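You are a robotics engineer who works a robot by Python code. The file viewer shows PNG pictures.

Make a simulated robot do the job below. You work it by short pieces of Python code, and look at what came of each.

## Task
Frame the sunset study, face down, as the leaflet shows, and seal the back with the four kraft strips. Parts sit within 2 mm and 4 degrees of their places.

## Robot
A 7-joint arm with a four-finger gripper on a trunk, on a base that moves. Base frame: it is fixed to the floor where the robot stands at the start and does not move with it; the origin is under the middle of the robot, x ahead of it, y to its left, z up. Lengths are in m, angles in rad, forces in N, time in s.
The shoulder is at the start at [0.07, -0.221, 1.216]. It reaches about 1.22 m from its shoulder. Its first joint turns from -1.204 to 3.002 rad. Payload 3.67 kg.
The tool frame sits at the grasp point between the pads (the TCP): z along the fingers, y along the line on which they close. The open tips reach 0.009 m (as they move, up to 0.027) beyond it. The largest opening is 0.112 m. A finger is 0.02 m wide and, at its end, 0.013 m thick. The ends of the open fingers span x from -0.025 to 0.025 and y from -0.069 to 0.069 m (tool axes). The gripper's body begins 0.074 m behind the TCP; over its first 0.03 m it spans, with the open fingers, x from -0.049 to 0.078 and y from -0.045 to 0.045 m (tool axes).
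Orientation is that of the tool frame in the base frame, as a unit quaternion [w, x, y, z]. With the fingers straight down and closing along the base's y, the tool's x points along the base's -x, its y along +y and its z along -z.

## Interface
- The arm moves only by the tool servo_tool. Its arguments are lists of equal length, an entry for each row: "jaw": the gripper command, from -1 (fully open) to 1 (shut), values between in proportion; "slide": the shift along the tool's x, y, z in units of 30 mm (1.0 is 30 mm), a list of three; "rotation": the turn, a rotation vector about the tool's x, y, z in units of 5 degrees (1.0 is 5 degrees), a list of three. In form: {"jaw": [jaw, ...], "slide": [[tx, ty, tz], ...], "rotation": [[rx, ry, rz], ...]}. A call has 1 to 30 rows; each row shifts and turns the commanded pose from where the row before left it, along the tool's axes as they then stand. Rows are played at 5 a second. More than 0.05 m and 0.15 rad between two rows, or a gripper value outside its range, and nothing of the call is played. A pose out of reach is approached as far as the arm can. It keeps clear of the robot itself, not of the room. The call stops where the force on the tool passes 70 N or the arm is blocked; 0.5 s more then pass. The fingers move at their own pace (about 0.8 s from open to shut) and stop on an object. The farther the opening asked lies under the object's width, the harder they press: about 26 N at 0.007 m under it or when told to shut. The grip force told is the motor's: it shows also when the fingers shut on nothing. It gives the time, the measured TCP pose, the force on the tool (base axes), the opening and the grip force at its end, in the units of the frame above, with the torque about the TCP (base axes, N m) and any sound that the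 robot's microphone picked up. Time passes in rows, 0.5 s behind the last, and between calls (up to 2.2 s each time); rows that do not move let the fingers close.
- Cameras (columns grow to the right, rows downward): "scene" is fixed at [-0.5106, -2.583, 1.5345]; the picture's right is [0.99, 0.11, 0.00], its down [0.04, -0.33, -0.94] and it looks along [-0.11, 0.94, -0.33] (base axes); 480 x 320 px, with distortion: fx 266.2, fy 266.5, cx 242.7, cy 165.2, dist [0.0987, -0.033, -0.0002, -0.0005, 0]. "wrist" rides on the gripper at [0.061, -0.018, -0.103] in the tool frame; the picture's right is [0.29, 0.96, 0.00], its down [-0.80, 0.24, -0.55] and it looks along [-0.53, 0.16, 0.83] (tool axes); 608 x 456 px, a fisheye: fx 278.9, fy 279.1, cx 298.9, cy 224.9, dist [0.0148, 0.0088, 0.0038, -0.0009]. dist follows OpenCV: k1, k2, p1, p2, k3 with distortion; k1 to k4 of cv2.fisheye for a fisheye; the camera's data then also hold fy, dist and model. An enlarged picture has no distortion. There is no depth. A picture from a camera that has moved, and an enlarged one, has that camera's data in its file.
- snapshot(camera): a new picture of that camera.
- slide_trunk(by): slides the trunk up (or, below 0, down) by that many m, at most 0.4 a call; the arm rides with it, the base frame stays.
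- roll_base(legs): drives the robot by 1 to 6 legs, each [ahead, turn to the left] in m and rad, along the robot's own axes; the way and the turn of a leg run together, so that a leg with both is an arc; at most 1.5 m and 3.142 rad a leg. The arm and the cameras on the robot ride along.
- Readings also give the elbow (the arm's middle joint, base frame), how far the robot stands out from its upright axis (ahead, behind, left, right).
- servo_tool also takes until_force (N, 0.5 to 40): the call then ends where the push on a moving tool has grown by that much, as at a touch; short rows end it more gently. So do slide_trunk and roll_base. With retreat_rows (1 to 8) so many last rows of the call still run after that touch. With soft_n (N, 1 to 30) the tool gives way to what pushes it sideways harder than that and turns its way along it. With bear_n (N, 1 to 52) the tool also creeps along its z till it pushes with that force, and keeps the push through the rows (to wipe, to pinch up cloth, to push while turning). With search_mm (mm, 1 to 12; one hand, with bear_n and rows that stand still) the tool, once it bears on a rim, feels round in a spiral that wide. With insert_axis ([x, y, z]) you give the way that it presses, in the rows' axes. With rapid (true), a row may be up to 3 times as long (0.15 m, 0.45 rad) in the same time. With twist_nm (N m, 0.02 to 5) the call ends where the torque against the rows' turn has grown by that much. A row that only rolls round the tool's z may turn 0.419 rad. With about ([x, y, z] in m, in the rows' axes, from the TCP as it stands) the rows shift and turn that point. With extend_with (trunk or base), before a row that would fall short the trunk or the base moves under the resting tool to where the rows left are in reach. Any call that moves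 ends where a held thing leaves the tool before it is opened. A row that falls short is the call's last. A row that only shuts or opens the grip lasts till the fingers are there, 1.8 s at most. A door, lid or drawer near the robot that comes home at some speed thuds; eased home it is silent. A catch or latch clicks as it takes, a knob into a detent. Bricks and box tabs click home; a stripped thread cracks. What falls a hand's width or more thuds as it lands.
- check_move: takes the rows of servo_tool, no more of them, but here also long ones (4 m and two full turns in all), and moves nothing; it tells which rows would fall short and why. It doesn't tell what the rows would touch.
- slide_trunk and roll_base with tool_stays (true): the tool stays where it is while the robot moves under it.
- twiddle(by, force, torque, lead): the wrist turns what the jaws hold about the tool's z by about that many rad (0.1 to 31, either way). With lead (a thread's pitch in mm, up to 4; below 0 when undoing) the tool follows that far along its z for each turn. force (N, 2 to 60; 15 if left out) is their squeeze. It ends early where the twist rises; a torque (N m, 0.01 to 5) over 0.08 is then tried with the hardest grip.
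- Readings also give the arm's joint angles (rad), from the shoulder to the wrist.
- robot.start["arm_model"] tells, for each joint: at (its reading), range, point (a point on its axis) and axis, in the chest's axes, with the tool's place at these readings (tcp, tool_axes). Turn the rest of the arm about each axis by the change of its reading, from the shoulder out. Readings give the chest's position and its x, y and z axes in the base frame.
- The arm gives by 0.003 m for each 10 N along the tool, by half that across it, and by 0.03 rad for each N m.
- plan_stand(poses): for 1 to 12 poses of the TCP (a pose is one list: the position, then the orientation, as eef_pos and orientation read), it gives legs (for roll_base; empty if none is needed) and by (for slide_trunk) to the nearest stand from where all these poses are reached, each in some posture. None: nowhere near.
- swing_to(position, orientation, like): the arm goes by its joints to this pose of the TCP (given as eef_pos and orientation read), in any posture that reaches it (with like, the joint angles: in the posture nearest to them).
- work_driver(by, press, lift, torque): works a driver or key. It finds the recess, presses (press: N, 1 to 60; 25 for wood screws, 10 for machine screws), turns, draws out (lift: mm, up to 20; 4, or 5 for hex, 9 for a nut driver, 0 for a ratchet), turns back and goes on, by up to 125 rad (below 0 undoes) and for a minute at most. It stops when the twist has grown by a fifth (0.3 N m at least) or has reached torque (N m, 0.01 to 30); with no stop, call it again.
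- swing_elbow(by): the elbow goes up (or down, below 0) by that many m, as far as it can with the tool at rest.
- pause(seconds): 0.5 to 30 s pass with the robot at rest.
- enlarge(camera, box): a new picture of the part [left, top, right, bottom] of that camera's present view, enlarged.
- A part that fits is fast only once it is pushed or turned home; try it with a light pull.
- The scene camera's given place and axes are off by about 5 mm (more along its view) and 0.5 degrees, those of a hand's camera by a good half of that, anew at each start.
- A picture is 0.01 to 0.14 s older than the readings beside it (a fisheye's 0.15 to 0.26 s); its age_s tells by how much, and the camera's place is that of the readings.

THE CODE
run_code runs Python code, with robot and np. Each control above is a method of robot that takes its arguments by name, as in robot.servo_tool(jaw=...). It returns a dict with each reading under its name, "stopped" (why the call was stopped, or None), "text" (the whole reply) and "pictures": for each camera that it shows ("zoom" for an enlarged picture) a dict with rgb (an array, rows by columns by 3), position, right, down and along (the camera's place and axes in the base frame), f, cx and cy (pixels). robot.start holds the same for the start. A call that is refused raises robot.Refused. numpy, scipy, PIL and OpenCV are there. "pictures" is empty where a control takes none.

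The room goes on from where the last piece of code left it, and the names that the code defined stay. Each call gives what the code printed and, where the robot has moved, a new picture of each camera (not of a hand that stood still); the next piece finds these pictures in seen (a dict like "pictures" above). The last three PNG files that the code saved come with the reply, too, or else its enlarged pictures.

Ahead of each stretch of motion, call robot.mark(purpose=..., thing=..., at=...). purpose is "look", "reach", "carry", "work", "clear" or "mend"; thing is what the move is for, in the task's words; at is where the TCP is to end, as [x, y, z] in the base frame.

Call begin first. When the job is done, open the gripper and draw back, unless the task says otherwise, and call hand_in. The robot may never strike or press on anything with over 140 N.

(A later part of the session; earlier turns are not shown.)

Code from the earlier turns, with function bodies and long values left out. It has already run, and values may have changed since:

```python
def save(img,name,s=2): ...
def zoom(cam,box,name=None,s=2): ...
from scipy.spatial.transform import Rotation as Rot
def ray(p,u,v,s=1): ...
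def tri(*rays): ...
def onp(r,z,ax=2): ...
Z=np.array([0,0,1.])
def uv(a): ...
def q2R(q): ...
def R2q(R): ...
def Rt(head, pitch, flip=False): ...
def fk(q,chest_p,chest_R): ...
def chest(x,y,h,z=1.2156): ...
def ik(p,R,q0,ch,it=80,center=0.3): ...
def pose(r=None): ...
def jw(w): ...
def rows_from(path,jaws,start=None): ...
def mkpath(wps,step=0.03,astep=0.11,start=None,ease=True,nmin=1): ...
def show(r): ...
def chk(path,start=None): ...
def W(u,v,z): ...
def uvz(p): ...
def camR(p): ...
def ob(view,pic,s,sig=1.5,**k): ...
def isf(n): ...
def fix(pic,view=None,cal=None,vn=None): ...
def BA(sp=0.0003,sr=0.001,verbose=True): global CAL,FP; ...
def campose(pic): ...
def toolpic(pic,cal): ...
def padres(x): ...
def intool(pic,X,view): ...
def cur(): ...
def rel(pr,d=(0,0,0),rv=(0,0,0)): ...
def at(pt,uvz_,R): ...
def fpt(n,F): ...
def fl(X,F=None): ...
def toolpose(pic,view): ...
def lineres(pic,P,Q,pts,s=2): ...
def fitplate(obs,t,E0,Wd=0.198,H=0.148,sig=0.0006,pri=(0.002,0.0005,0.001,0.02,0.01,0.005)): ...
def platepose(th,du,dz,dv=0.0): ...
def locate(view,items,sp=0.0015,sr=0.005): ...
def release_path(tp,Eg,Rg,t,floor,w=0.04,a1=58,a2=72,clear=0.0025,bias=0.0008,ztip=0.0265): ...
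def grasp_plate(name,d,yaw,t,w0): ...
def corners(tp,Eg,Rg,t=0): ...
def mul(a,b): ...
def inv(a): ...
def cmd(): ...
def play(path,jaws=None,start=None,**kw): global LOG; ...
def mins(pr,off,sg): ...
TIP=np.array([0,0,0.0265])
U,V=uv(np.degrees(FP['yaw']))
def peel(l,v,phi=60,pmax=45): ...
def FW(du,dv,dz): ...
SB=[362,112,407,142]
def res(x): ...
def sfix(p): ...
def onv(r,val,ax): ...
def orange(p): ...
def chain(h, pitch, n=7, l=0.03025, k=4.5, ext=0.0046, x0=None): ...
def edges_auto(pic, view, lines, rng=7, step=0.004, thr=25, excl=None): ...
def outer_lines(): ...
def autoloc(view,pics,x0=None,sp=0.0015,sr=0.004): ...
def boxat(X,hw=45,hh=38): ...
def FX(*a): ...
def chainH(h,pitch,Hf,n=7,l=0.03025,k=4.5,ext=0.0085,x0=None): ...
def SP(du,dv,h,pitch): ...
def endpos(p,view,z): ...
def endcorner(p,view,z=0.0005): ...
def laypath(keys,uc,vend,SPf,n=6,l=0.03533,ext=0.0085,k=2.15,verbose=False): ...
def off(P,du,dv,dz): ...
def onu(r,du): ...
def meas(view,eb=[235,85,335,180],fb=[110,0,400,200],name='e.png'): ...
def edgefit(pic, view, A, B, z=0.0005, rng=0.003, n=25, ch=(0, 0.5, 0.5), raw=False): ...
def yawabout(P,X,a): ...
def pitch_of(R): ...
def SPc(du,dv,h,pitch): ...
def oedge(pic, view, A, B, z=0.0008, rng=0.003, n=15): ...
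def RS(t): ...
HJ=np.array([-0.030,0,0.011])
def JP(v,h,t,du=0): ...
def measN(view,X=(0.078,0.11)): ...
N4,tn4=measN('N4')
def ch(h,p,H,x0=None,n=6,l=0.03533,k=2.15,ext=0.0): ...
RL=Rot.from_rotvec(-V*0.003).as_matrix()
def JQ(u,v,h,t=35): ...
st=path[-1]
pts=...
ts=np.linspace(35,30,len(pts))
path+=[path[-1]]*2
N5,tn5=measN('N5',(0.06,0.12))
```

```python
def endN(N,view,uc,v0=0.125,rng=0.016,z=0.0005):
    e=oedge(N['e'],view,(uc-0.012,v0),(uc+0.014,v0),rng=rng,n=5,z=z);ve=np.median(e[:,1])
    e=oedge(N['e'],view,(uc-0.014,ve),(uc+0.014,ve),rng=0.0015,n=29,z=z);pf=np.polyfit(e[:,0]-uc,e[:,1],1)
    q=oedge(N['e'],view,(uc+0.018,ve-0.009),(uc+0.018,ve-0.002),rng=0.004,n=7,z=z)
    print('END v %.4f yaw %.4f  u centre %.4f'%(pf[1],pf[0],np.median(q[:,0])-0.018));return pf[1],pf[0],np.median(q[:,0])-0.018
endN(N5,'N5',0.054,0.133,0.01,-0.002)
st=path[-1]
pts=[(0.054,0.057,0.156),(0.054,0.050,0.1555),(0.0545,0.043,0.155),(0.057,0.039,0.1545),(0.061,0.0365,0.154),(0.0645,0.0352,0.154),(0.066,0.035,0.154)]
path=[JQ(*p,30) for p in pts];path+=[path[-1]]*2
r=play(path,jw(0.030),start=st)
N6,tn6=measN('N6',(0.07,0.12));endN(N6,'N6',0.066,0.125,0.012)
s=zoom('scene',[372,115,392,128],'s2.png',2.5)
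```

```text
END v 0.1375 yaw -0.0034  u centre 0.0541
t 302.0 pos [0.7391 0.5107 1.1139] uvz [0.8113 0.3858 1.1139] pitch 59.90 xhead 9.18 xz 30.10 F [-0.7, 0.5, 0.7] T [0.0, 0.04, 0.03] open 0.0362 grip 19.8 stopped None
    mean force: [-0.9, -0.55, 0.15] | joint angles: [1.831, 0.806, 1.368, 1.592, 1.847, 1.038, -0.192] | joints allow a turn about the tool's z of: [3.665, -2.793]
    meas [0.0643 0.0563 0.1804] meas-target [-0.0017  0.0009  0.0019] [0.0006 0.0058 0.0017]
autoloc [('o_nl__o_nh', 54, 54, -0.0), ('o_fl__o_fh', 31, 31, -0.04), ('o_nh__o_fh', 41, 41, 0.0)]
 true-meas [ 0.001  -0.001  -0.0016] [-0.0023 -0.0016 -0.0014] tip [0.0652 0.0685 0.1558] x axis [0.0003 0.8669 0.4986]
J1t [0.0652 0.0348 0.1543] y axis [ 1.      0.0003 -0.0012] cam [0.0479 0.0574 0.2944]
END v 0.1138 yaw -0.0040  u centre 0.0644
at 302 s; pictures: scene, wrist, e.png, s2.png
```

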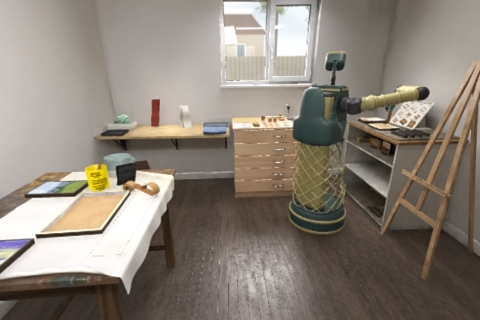

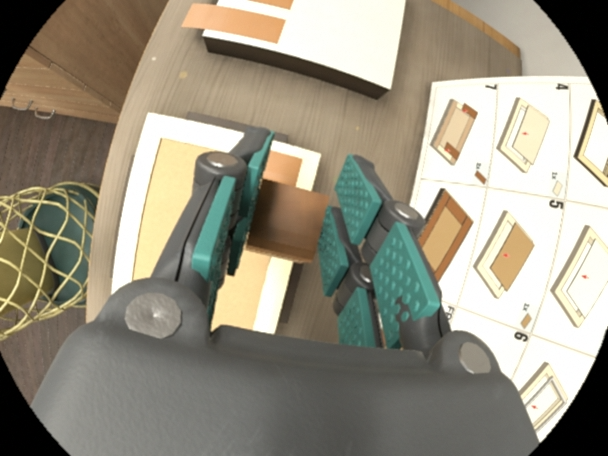

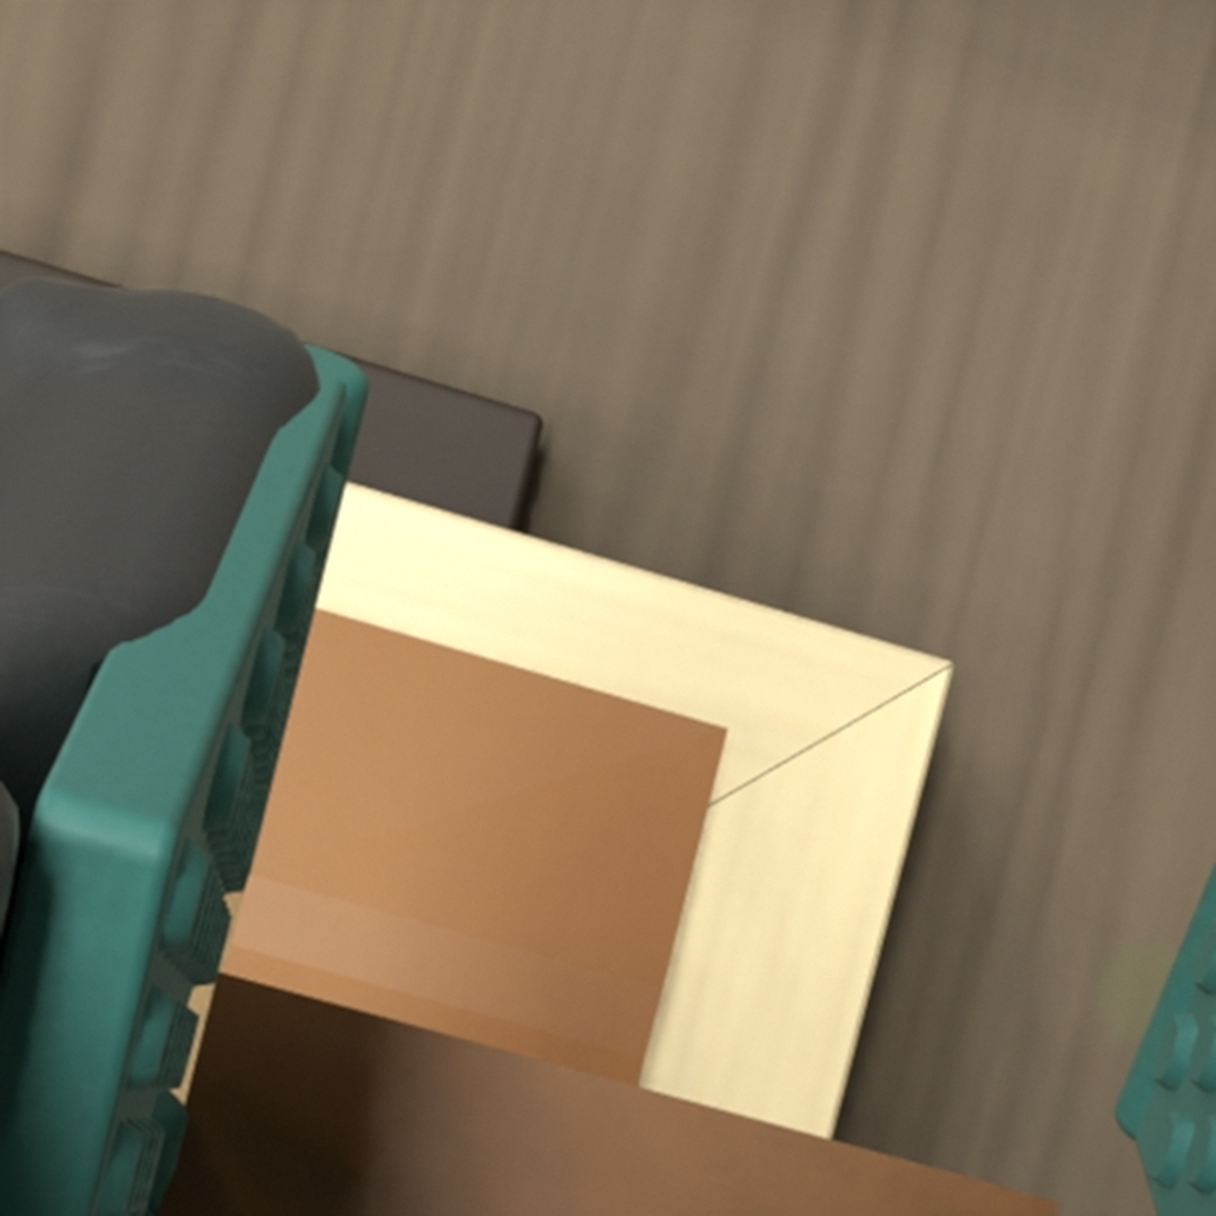

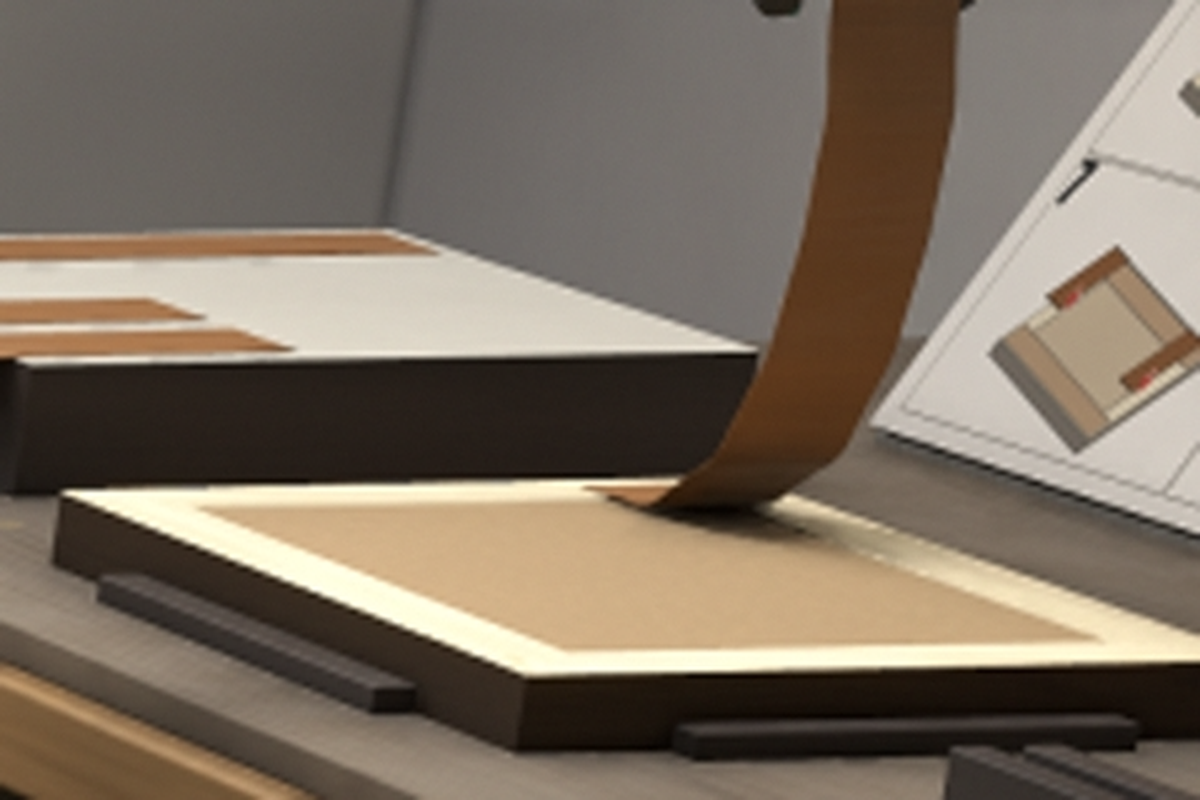

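```python
st=path[-1]
pts=[(0.066,0.038,0.1545),(0.066,0.048,0.157),(0.066,0.060,0.161),(0.066,0.070,0.164),(0.067,0.074,0.1655),(0.0695,0.075,0.166),(0.0715,0.075,0.166),(0.0725,0.075,0.166)]
ts=[29.5,28,26,24,23,23,23,23]
path=[JQ(*p,t_) for p,t_ in zip(pts,ts)];path+=[path[-1]]*2
r=play(path,jw(0.030),start=st)
N7,tn7=measN('N7',(0.075,0.12));endN(N7,'N7',0.072,0.118,0.012)
s=zoom('scene',[372,115,392,128],'s2.png',2.5)
```

```text
t 304.1 pos [0.7394 0.5546 1.1222] uvz [0.8187 0.4291 1.1222] pitch 66.92 xhead 9.20 xz 23.08 F [0.0, -0.5, 0.1] T [-0.01, 0.02, 0.02] open 0.0362 grip 20.4 stopped None
    mean force: [0.3, 0.44, -0.28] | joint angles: [1.854, 0.668, 1.346, 1.447, 1.871, 1.157, -0.195] | joints allow a turn about the tool's z of: [3.665, -2.793]
    meas [0.0706 0.1006 0.1887] meas-target [-0.0018  0.0023  0.0009] [ 0.001   0.0031 -0.0025]
autoloc [('o_nl__o_nh', 50, 50, -0.03), ('o_fl__o_fh', 28, 28, -0.07), ('o_nh__o_fh', 39, 39, -0.03)]
 true-meas [ 0.0016 -0.0018  0.    ] [-0.0028 -0.0018  0.0008] tip [0.0723 0.1091 0.1643] x axis [0.0009 0.9212 0.3891]
J1t [0.0722 0.0754 0.167 ] y axis [ 1.     -0.0017  0.0018] cam [0.0546 0.1149 0.3032]
END v 0.1222 yaw -0.0043  u centre 0.0721
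at 304 s; pictures: scene, wrist, e.png, s2.png
```

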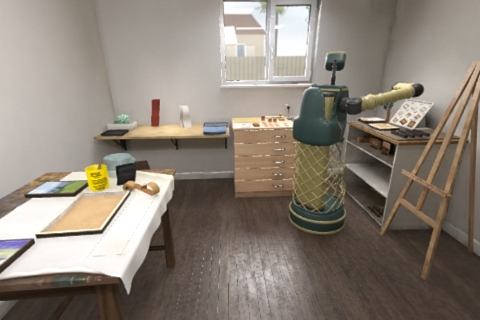

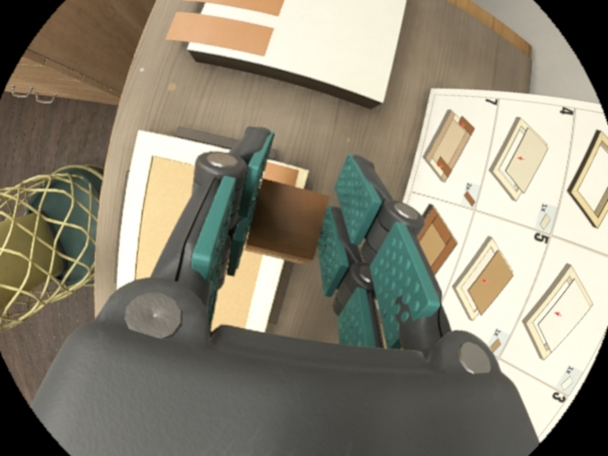

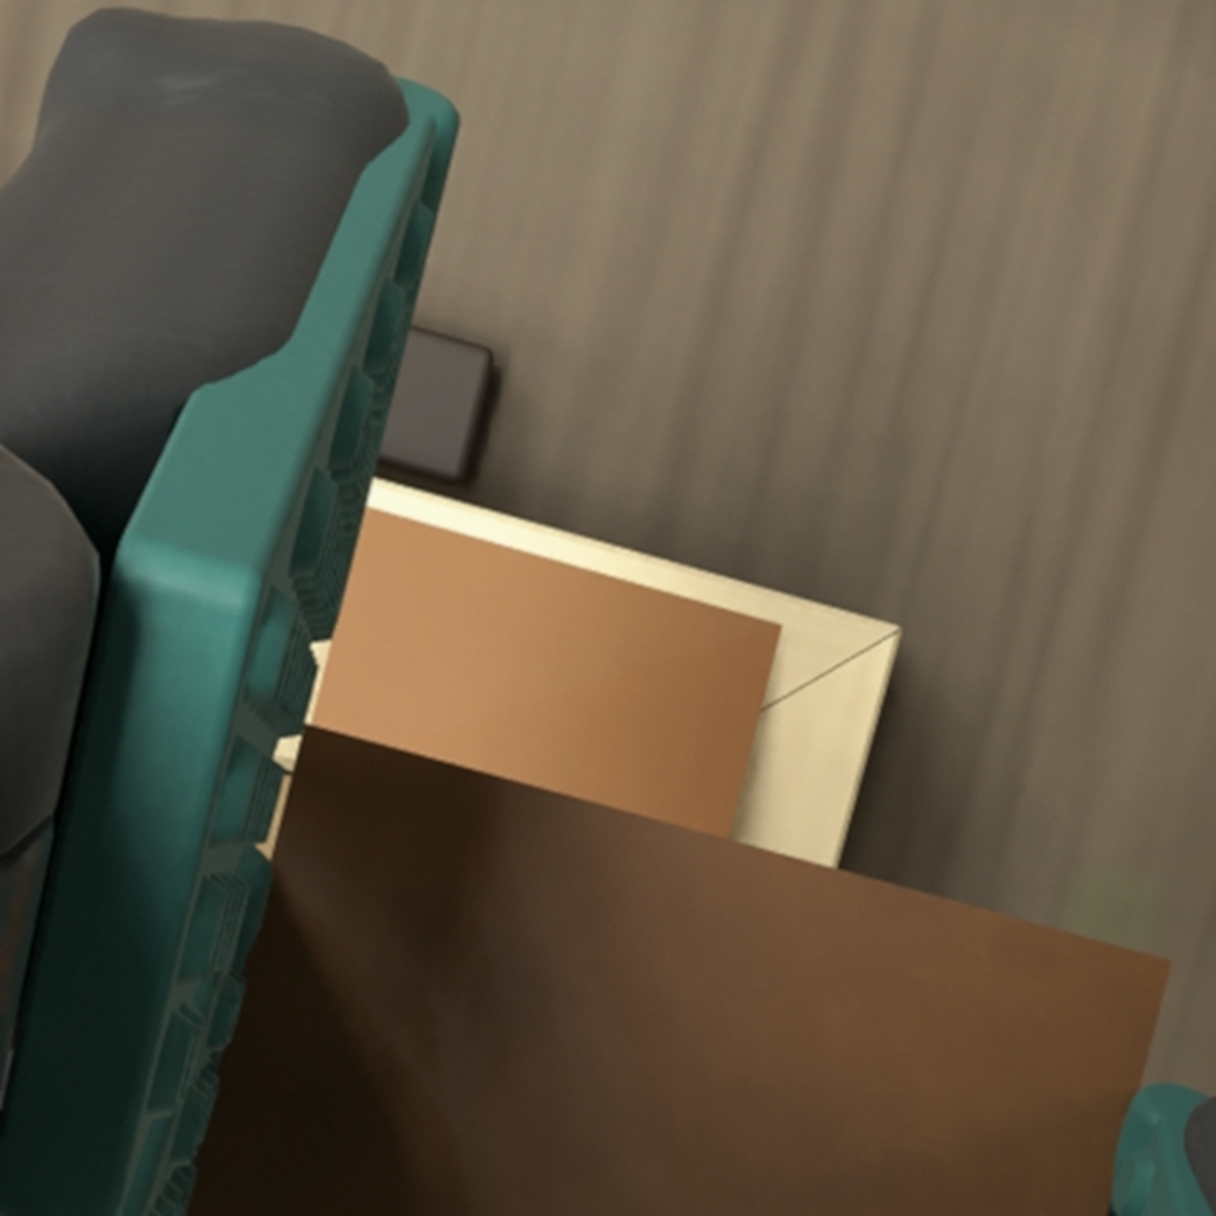

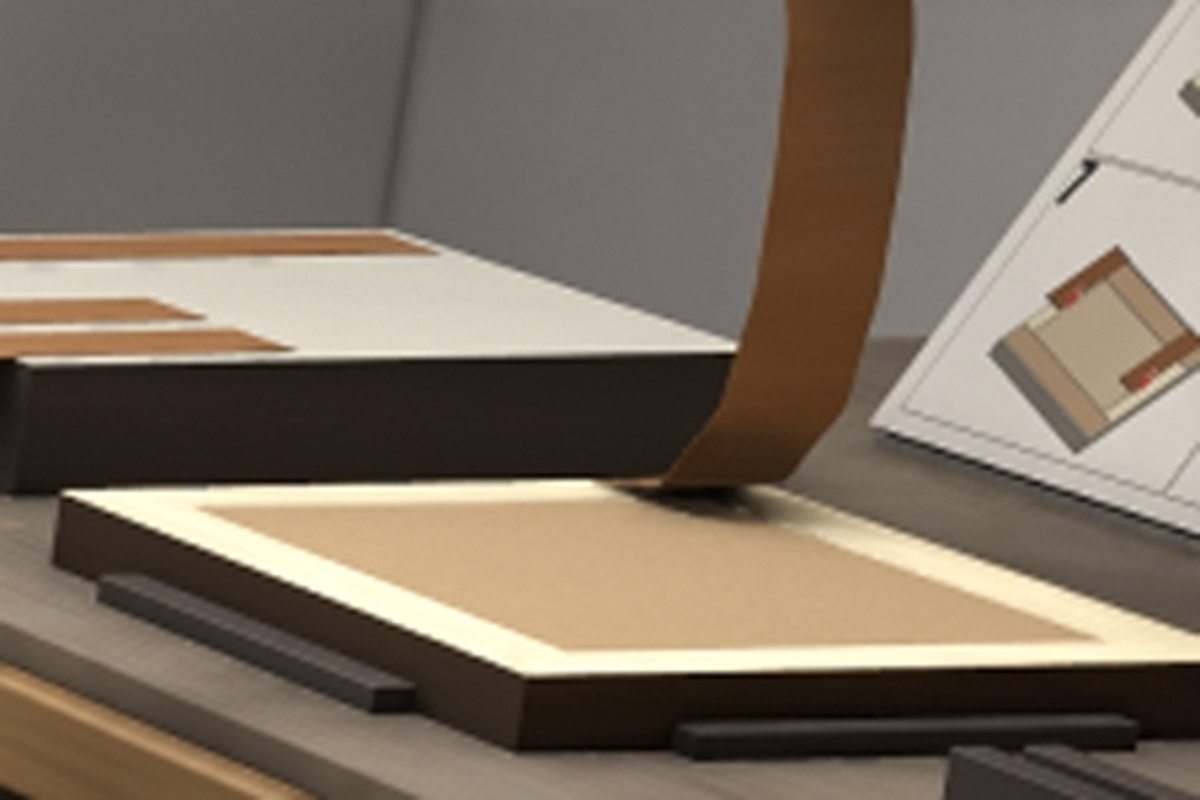

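```python
for l_ in (0.03533,0.0348):
  for h in (0.167,0.16,0.155,0.15,0.14):
    print(l_,h,' | '.join('%6.3f %3.0f %5.2f'%(sp,np.degrees(a[-1]),H/N) for H in (-0.4,-0.2,0,0.2,0.4) for a,sp,N in [ch(h,189,H,x0=np.radians([110,95,85,70,45,20]),l=l_)]))
st=path[-1]
RL=Rot.from_rotvec(-V*0.003+Z*0.003).as_matrix()
pts=[(0.0725,0.073,0.166),(0.0725,0.068,0.166),(0.0728,0.0652,0.166),(0.0745,0.0645,0.166),(0.077,0.0645,0.166),(0.0784,0.0645,0.166)]
path=[JQ(*p,23) for p in pts];path+=[path[-1]]*2
r=play(path,jw(0.030),start=st)
N8,tn8=measN('N8',(0.075,0.12));endN(N8,'N8',0.078,0.118,0.012)
```

```text
0.03533 0.167  0.034  14 -0.22 |  0.046  14 -0.12 |  0.056  15  0.00 |  0.065  17  0.15 |  0.072  18  0.33
0.03533 0.16  0.040   7 -0.22 |  0.052   8 -0.12 |  0.061   9  0.00 |  0.070  10  0.14 |  0.077  12  0.31
0.03533 0.155  0.044   2 -0.22 |  0.055   3 -0.12 |  0.064   4  0.00 |  0.073   6  0.14 |  0.080   8  0.30
0.03533 0.15  0.048  -0 -0.20 |  0.058   0 -0.11 |  0.067   0  0.00 |  0.075   2  0.13 |  0.083   4  0.29
0.03533 0.14  0.058   0 -0.17 |  0.068   0 -0.09 |  0.077   0  0.00 |  0.084   0  0.11 |  0.090   0  0.24
0.0348 0.167  0.031  17 -0.21 |  0.043  17 -0.12 |  0.053  18  0.00 |  0.062  19  0.15 |  0.069  20  0.34
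0.0348 0.16  0.037   9 -0.22 |  0.049  10 -0.12 |  0.059  11  0.00 |  0.067  12  0.14 |  0.074  14  0.32
0.0348 0.155  0.041   4 -0.22 |  0.053   5 -0.12 |  0.062   6  0.00 |  0.070   8  0.14 |  0.077  10  0.30
0.0348 0.15  0.045   0 -0.21 |  0.056   1 -0.12 |  0.065   2  0.00 |  0.073   4  0.13 |  0.080   6  0.29
0.0348 0.14  0.055  -0 -0.17 |  0.065   0 -0.09 |  0.074  -0  0.00 |  0.081   0  0.11 |  0.087  -0  0.25
t 305.8 pos [0.7474 0.5449 1.1225] uvz [0.825  0.4182 1.1225] pitch 66.92 xhead 9.20 xz 23.08 F [0.5, -0.3, -0.1] T [0.03, -0.01, 0.0] open 0.0362 grip 20.9 stopped None
    mean force: [0.04, 0.15, -0.04] | joint angles: [1.855, 0.686, 1.344, 1.452, 1.873, 1.161, -0.208] | joints allow a turn about the tool's z of: [3.316, -2.793]
    meas [0.0778 0.088  0.1895] meas-target [-0.0004  0.0001  0.0017] [-0.0003  0.0025 -0.0033]
autoloc [('o_nl__o_nh', 55, 55, 0.02), ('o_fl__o_fh', 32, 32, 0.05), ('o_nh__o_fh', 40, 40, -0.05)]
 true-meas [ 0.0006 -0.0002 -0.0011] [-0.0015 -0.0009 -0.0021] tip [0.0785 0.0981 0.164 ] x axis [0.0016 0.9212 0.3891]
J1t [0.0784 0.0644 0.1666] y axis [ 1.     -0.0023  0.0014] cam [0.0608 0.104  0.3029]
END v 0.1210 yaw -0.0048  u centre 0.0783
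at 306 s; pictures: scene, wrist, e.png
```

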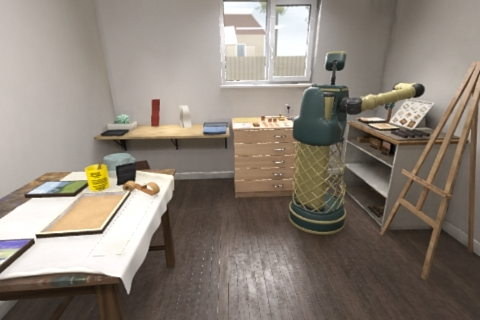

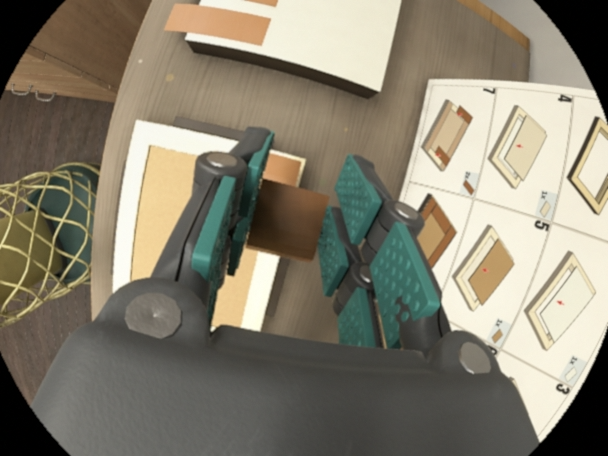

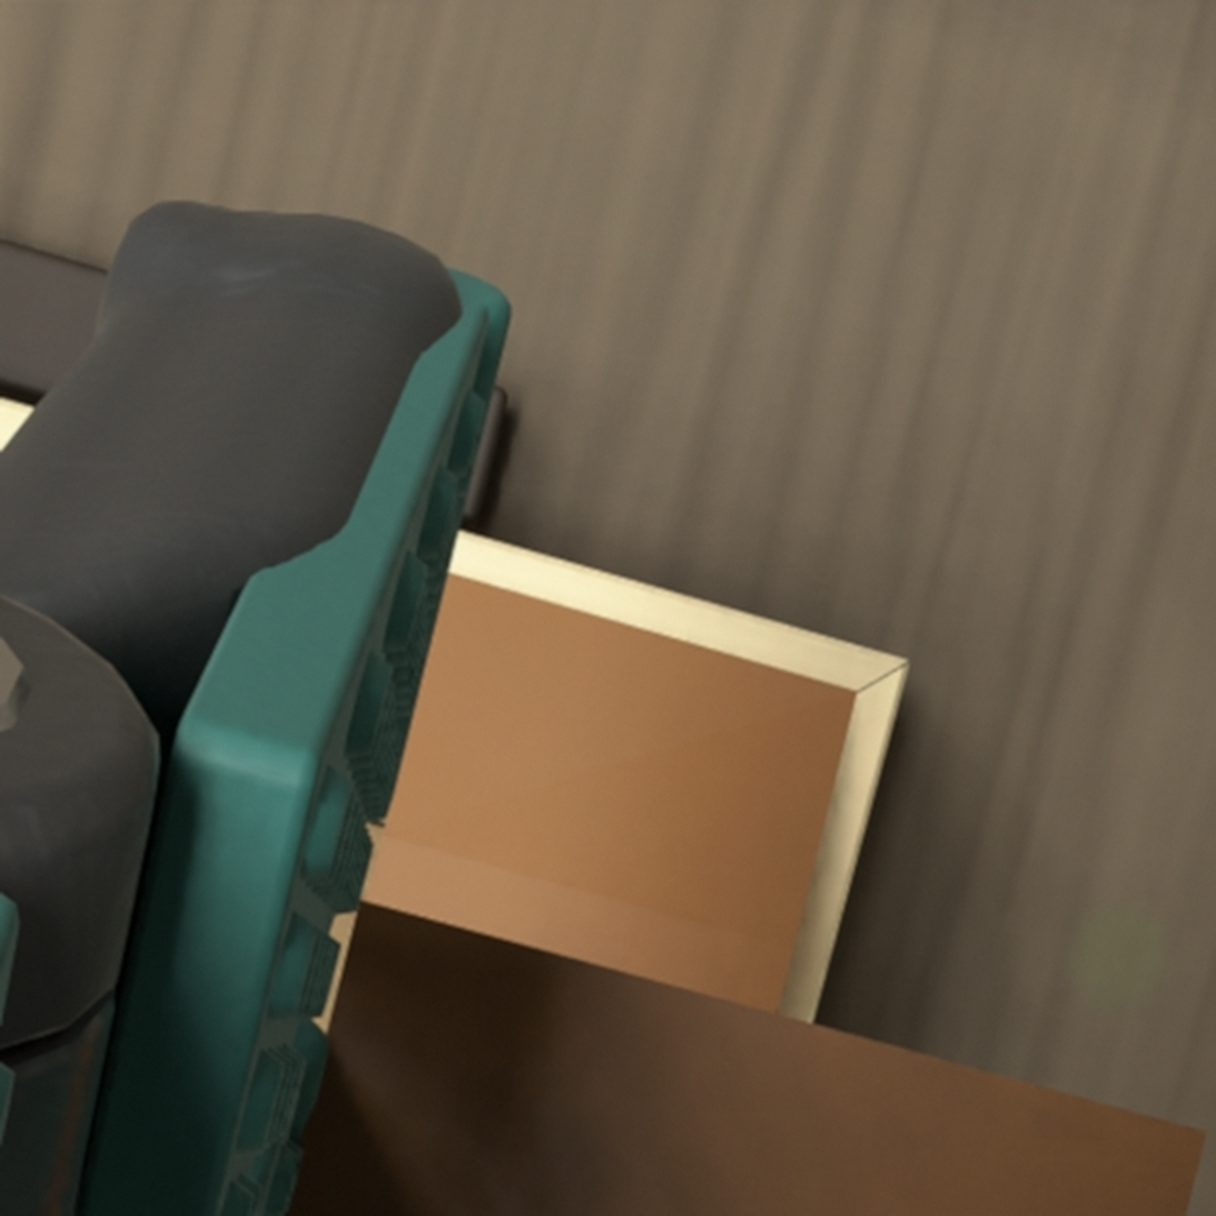

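```python
st=path[-1]
robot.mark(purpose='mend',thing='long kraft strip',at=[float(x) for x in JQ(0.078,-0.07,0.04,60)[0]])
RL=Rot.from_rotvec(-V*0.003+Z*0.005).as_matrix()
pts=[(0.0784,0.0655,0.164),(0.0784,0.066,0.159),(0.0784,0.064,0.152),(0.0784,0.060,0.146),(0.0784,0.058,0.144)]
path=[JQ(*p,23) for p in pts];path+=[path[-1]]*2
r=play(path,jw(0.030),start=st)
N9,tn9=measN('N9',(0.075,0.12));endN(N9,'N9',0.078,0.118,0.012)
```

```text
t 307.3 pos [0.7484 0.5401 1.1002] uvz [0.8252 0.4133 1.1002] pitch 66.90 xhead 9.65 xz 23.10 F [-0.1, -0.1, 0.1] T [-0.02, 0.12, 0.01] open 0.0362 grip 19.9 stopped None
    mean force: [-0.84, -0.21, 0.09] | joint angles: [1.836, 0.702, 1.335, 1.468, 1.864, 1.136, -0.218] | joints allow a turn about the tool's z of: [3.316, -2.793]
    meas [0.0767 0.0826 0.1677] meas-target [-0.0015  0.0013  0.0018] [0.0012 0.0062 0.0044]
autoloc [('o_nl__o_nh', 58, 58, -0.0), ('o_fl__o_fh', 29, 29, -0.08), ('o_nh__o_fh', 42, 42, 0.06)]
 true-meas [ 0.0017 -0.0007 -0.0014] [-0.0024 -0.0023 -0.0027] tip [0.0783 0.0922 0.1419] x axis [-0.0057  0.9209  0.3897]
J1t [0.0785 0.0585 0.1445] y axis [ 1.      0.0066 -0.0009] cam [0.0609 0.0978 0.2808]
END v 0.1207 yaw 0.0038  u centre 0.0775
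at 307 s; pictures: scene, wrist, e.png
```

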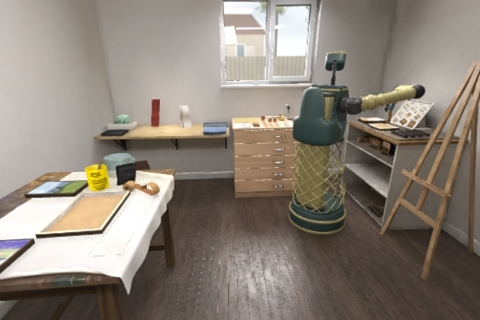

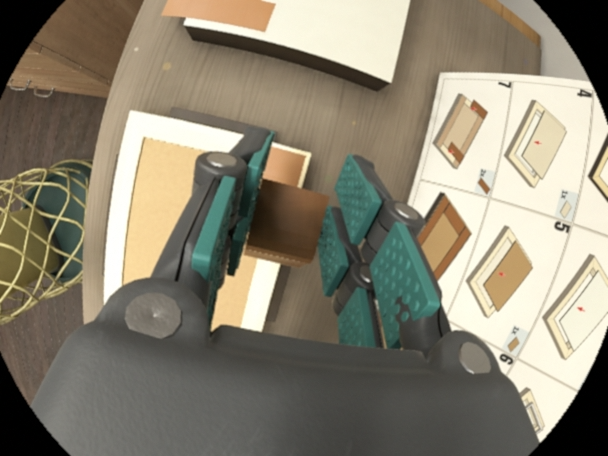

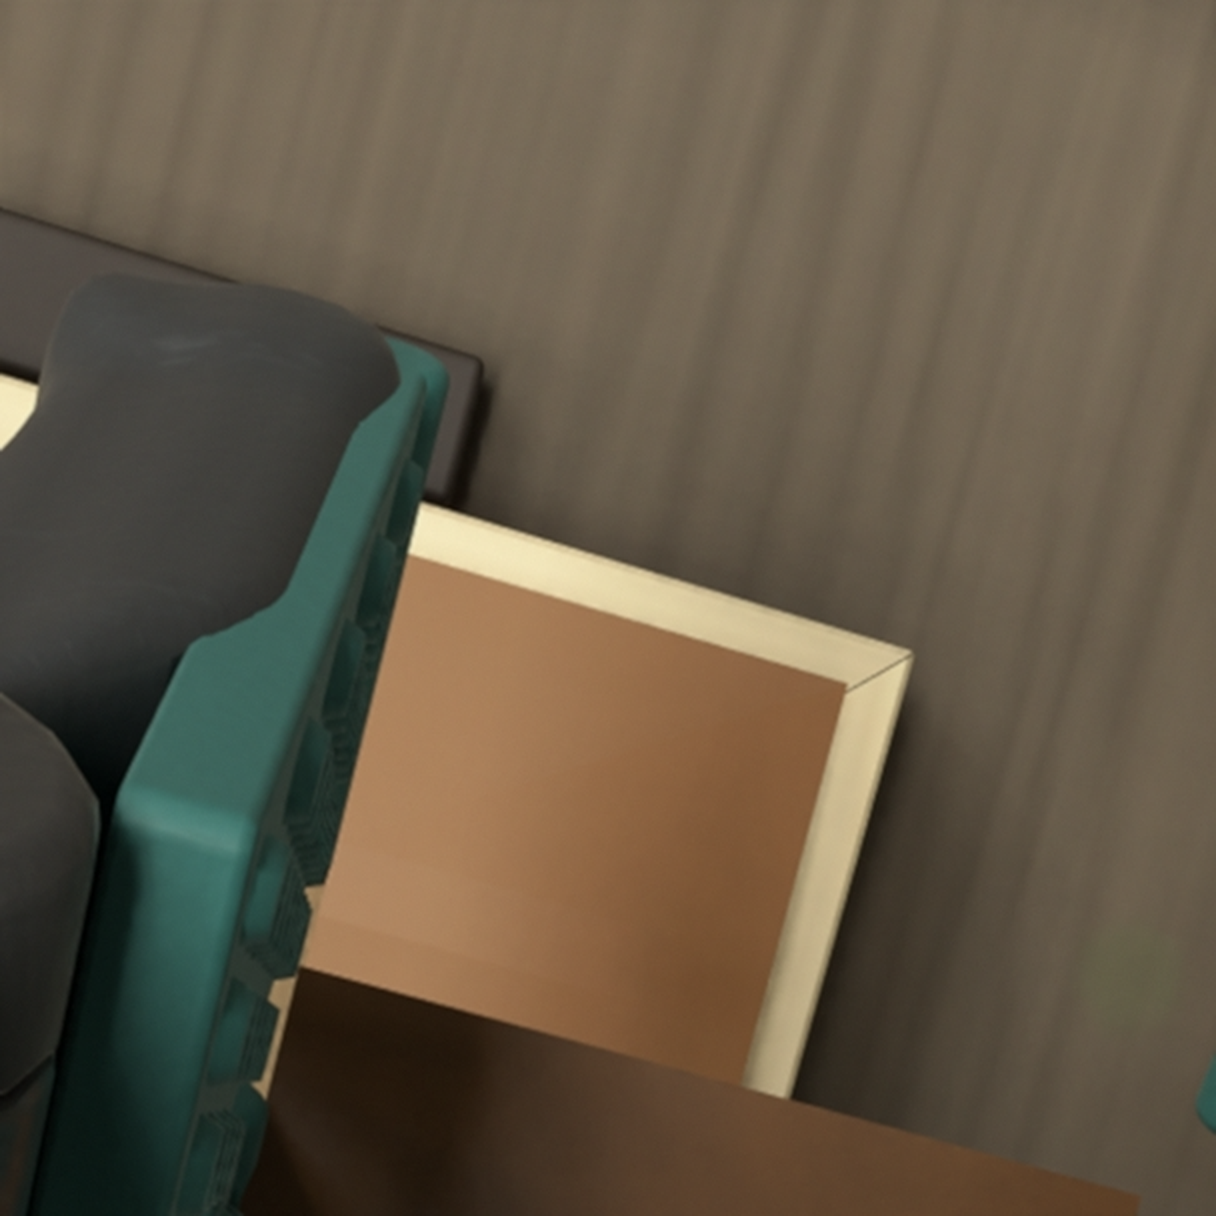

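```python
st=path[-1]
ks=[(0.141,24),(0.131,28),(0.117,33),(0.102,39),(0.087,45),(0.073,51),(0.061,57),(0.052,62),(0.047,65),(0.045,66)]
a=np.radians([110,95,75,50,20,0]);path=[]
for h_,t_ in ks:
    a,sp,N=ch(h_-0.001,212-t_,0,x0=a,l=0.035);print(h_,np.degrees(a).round(0),round(sp,4));path.append(JQ(0.0783,0.1207-sp,h_,t_))
path+=[path[-1]]*2
chk(path,st)
r=play(path,jw(0.030),start=st)
N10,tn10=measN('N10',(0.075,0.12));endN(N10,'N10',0.078,0.118,0.012)
s=zoom('scene',SB,'s.png',2.5)
```

```text
0.141 [119.  96.  78.  53.  20.   0.] 0.0753
0.131 [119.  94.  73.  44.  11.  -0.] 0.0854
0.117 [118.  91.  66.  31.   0.   0.] 0.0975
0.102 [116.  84.  50.  13.  -0.  -0.] 0.1145
0.087 [113.  76.  34.   0.  -0.  -0.] 0.1289
0.073 [107.  59.  14.   0.   0.   0.] 0.1467
0.061 [99. 45.  1.  0.  0.  0.] 0.1594
0.052 [88. 27. -0. -0.  0. -0.] 0.1721
0.047 [82. 19.  0.  0.  0.  0.] 0.1782
0.045 [79. 16.  0.  0.  0.  0.] 0.1804
12 rows: every row is in reach
t 309.8 pos [0.7711 0.4021 1.0111] uvz [0.8255 0.2735 1.0111] pitch 23.75 xhead 9.49 xz 66.25 F [0.5, -0.5, 0.1] T [0.02, -0.04, -0.04] open 0.0362 grip 20.0 stopped None
    mean force: [0.33, 0.65, -0.03] | joint angles: [1.349, 1.176, 1.627, 1.801, 2.21, 0.412, -0.84] | joints allow a turn about the tool's z of: [4.363, -2.269]
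    meas [ 0.0773 -0.0566  0.0784] meas-target [-0.0009  0.0009  0.0016] [0.0023 0.0046 0.0014]
autoloc [('o_nl__o_nh', 40, 40, 0.01), ('o_fl__o_fh', 34, 34, -0.0), ('o_nh__o_fh', 49, 49, -0.01)]
 true-meas [ 0.0014 -0.0011 -0.0004] [-0.0021 -0.0001 -0.0024] tip [ 0.0786 -0.0335  0.0673] x axis [-0.0002  0.4066  0.9136]
J1t [ 0.0787 -0.0599  0.0462] y axis [ 1.      0.004  -0.0015] cam [ 0.0617 -0.1242  0.1727]
END v 0.1203 yaw 0.0003  u centre 0.0771
at 310 s; pictures: scene, wrist, e.png, s.png
```

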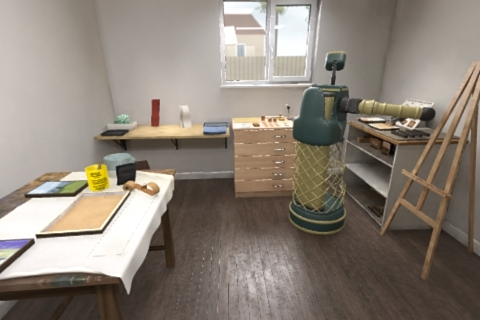

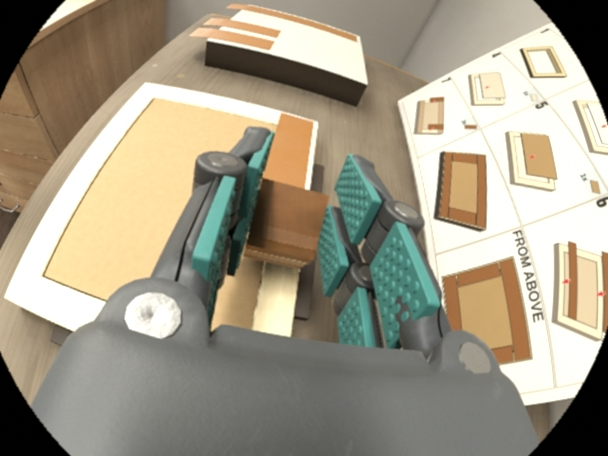

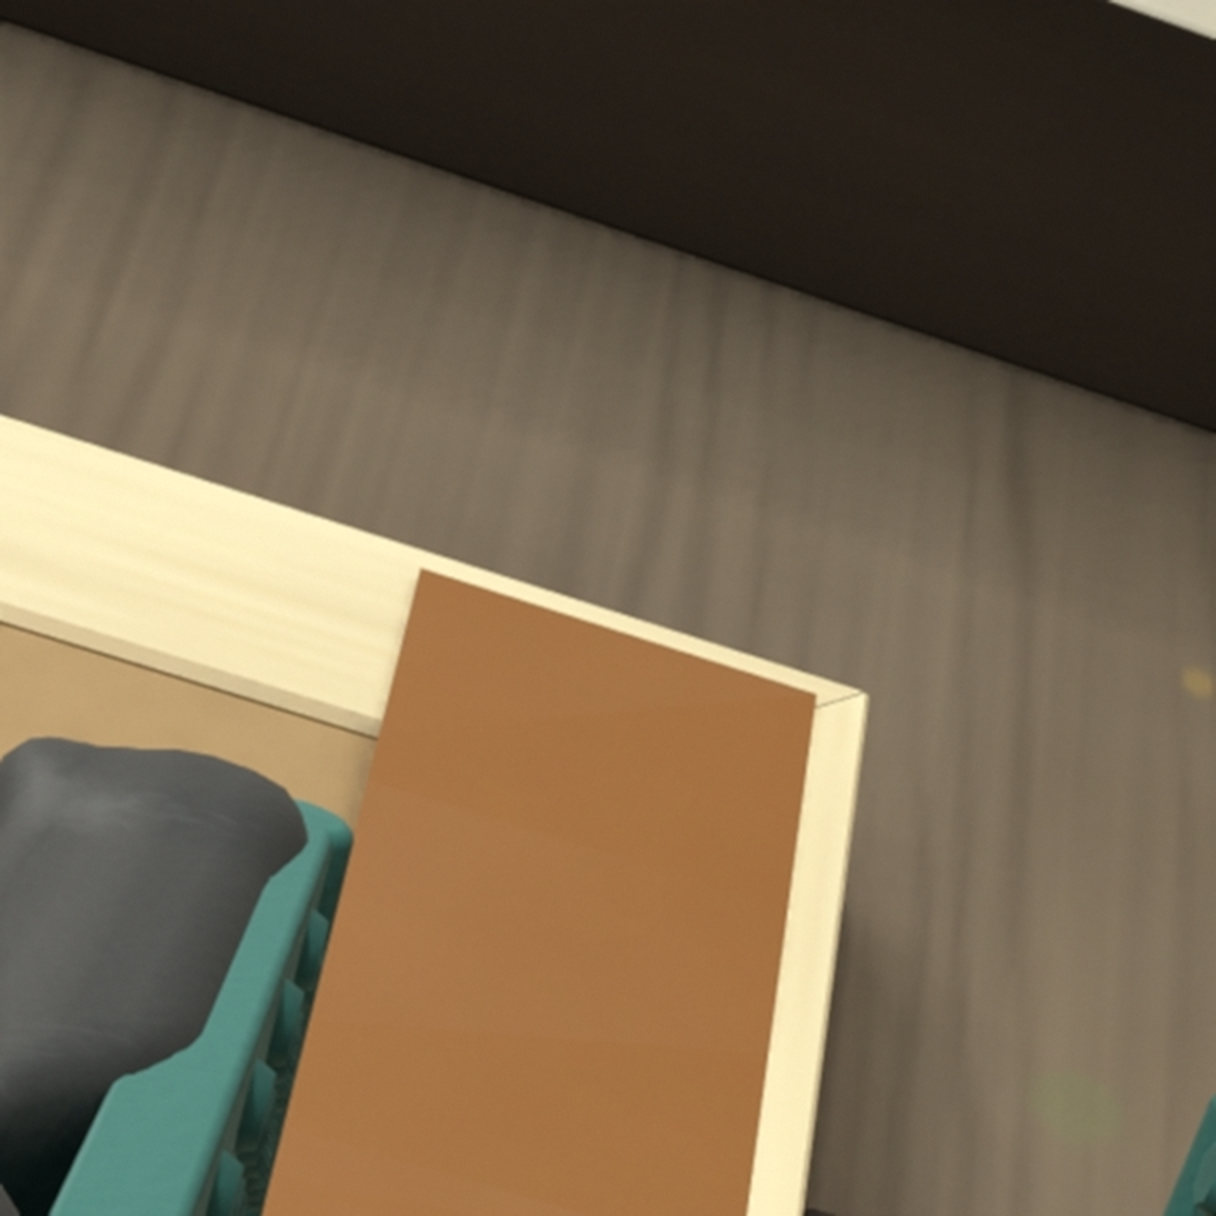

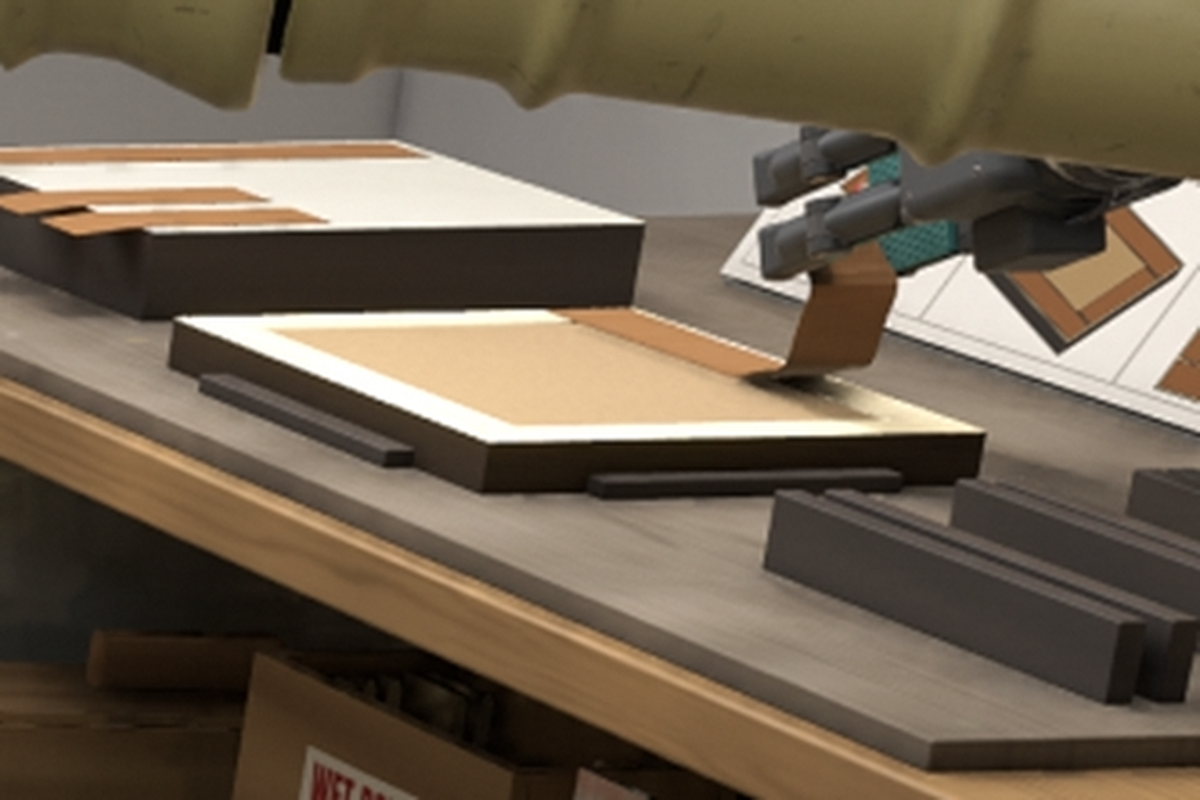

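```python
st=path[-1]
def TP(u,v,h,t=0): return at(TIP,FW(u,v,h),RS(t))
robot.mark(purpose='clear',thing='long kraft strip',at=[float(x) for x in TP(0.08,-0.087,0.012)[0]])
r=play([st]*4,jw(0.052),start=st)
s=zoom('scene',SB,'s.png',2.5)
```

```text
t 311.0 pos [0.7708 0.4019 1.0106] uvz [0.8252 0.2733 1.0106] pitch 23.86 xhead 9.53 xz 66.14 F [0.7, -0.8, -0.5] T [0.02, 0.02, -0.02] open 0.0516 grip 0.1 stopped None
    mean force: [0.14, -0.02, -0.06] | joint angles: [1.347, 1.176, 1.627, 1.801, 2.21, 0.412, -0.841] | joints allow a turn about the tool's z of: [4.363, -2.269]
    meas [ 0.0769 -0.0568  0.0779] meas-target [-0.0013  0.0007  0.0011] [0.0024 0.0052 0.0016]
at 311 s; pictures: scene, wrist, s.png
```

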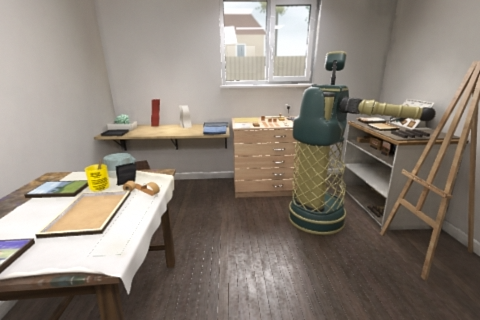

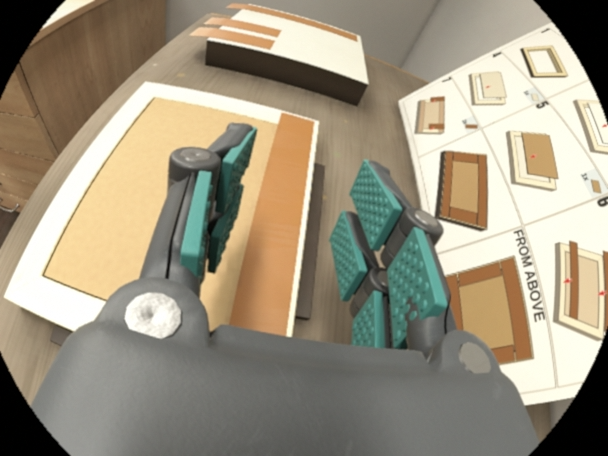

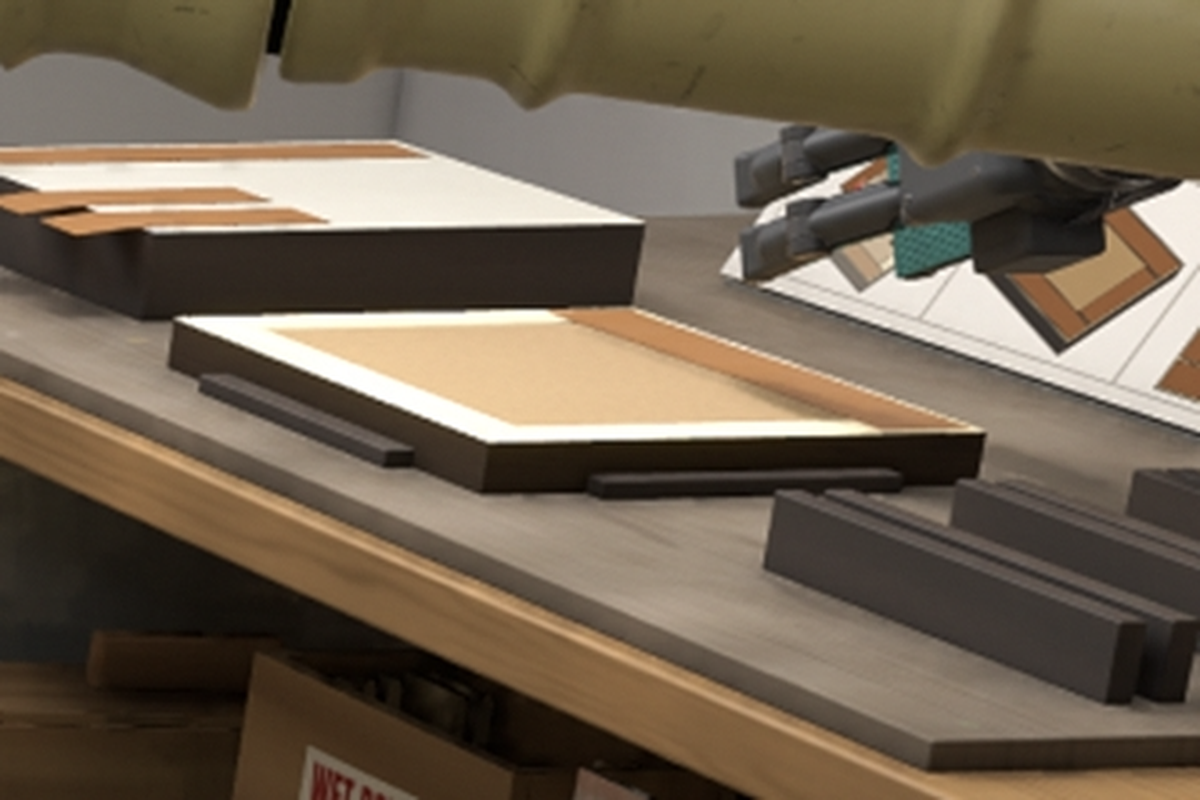

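```python
robot.mark(purpose='reach',thing='long kraft strip',at=[float(x) for x in TP(0.081,-0.087,0.006)[0]])
path=mkpath([TP(0.080,-0.062,0.040,33),TP(0.081,-0.087,0.012,0),TP(0.081,-0.087,0.005,0)],step=0.008,astep=0.11,start=st)
path+=[path[-1]]
chk(path,st)
r=play(path,1,start=st)
st=path[-1]
P0={'c':zoom('wrist',[60,0,330,260],'c.png',2),'d':zoom('wrist',[200,0,470,220],'d.png',2)}
t0=autoloc('P0',[P0['d'],P0['c']],sp=0.003,sr=0.006)
print(oedge(P0['d'],'P0',(0.06,-0.06),(0.06,0.0),n=4).round(4)[:,:2].T)
```

```text
15 rows: every row is in reach
t 314.2 pos [0.7773 0.3732 0.9658] uvz [0.827  0.2439 0.9658] pitch 89.53 xhead 9.17 xz 0.27 F [-0.1, 0.6, 0.2] T [-0.01, 0.05, 0.0] open 0.0 grip 20.9 stopped None
    joint angles: [1.78, 0.846, 1.213, 1.616, 1.709, 1.365, -0.197] | joints allow a turn about the tool's z of: [3.142, -2.793]
    meas [ 0.0794 -0.086   0.0327] meas-target [-0.0016  0.001   0.0012] [ 0.0029  0.0068 -0.0023]
autoloc [('o_fl__o_fh', 30, 28, -0.04), ('o_nl__o_fl', 7, 7, 0.06), ('o_nl__o_nh', 30, 30, -0.01), ('o_nl__o_fl', 37, 37, -0.03)]
 true-meas [ 0.0025 -0.0014 -0.0008] [-0.0002  0.0011 -0.0019] tip [ 0.0817 -0.0873  0.0054] x axis [0.0043 1.     0.0027]
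[[ 0.0602  0.06    0.06    0.0598]
 [-0.06   -0.04   -0.02    0.    ]]
at 314 s; pictures: scene, wrist, c.png, d.png
```

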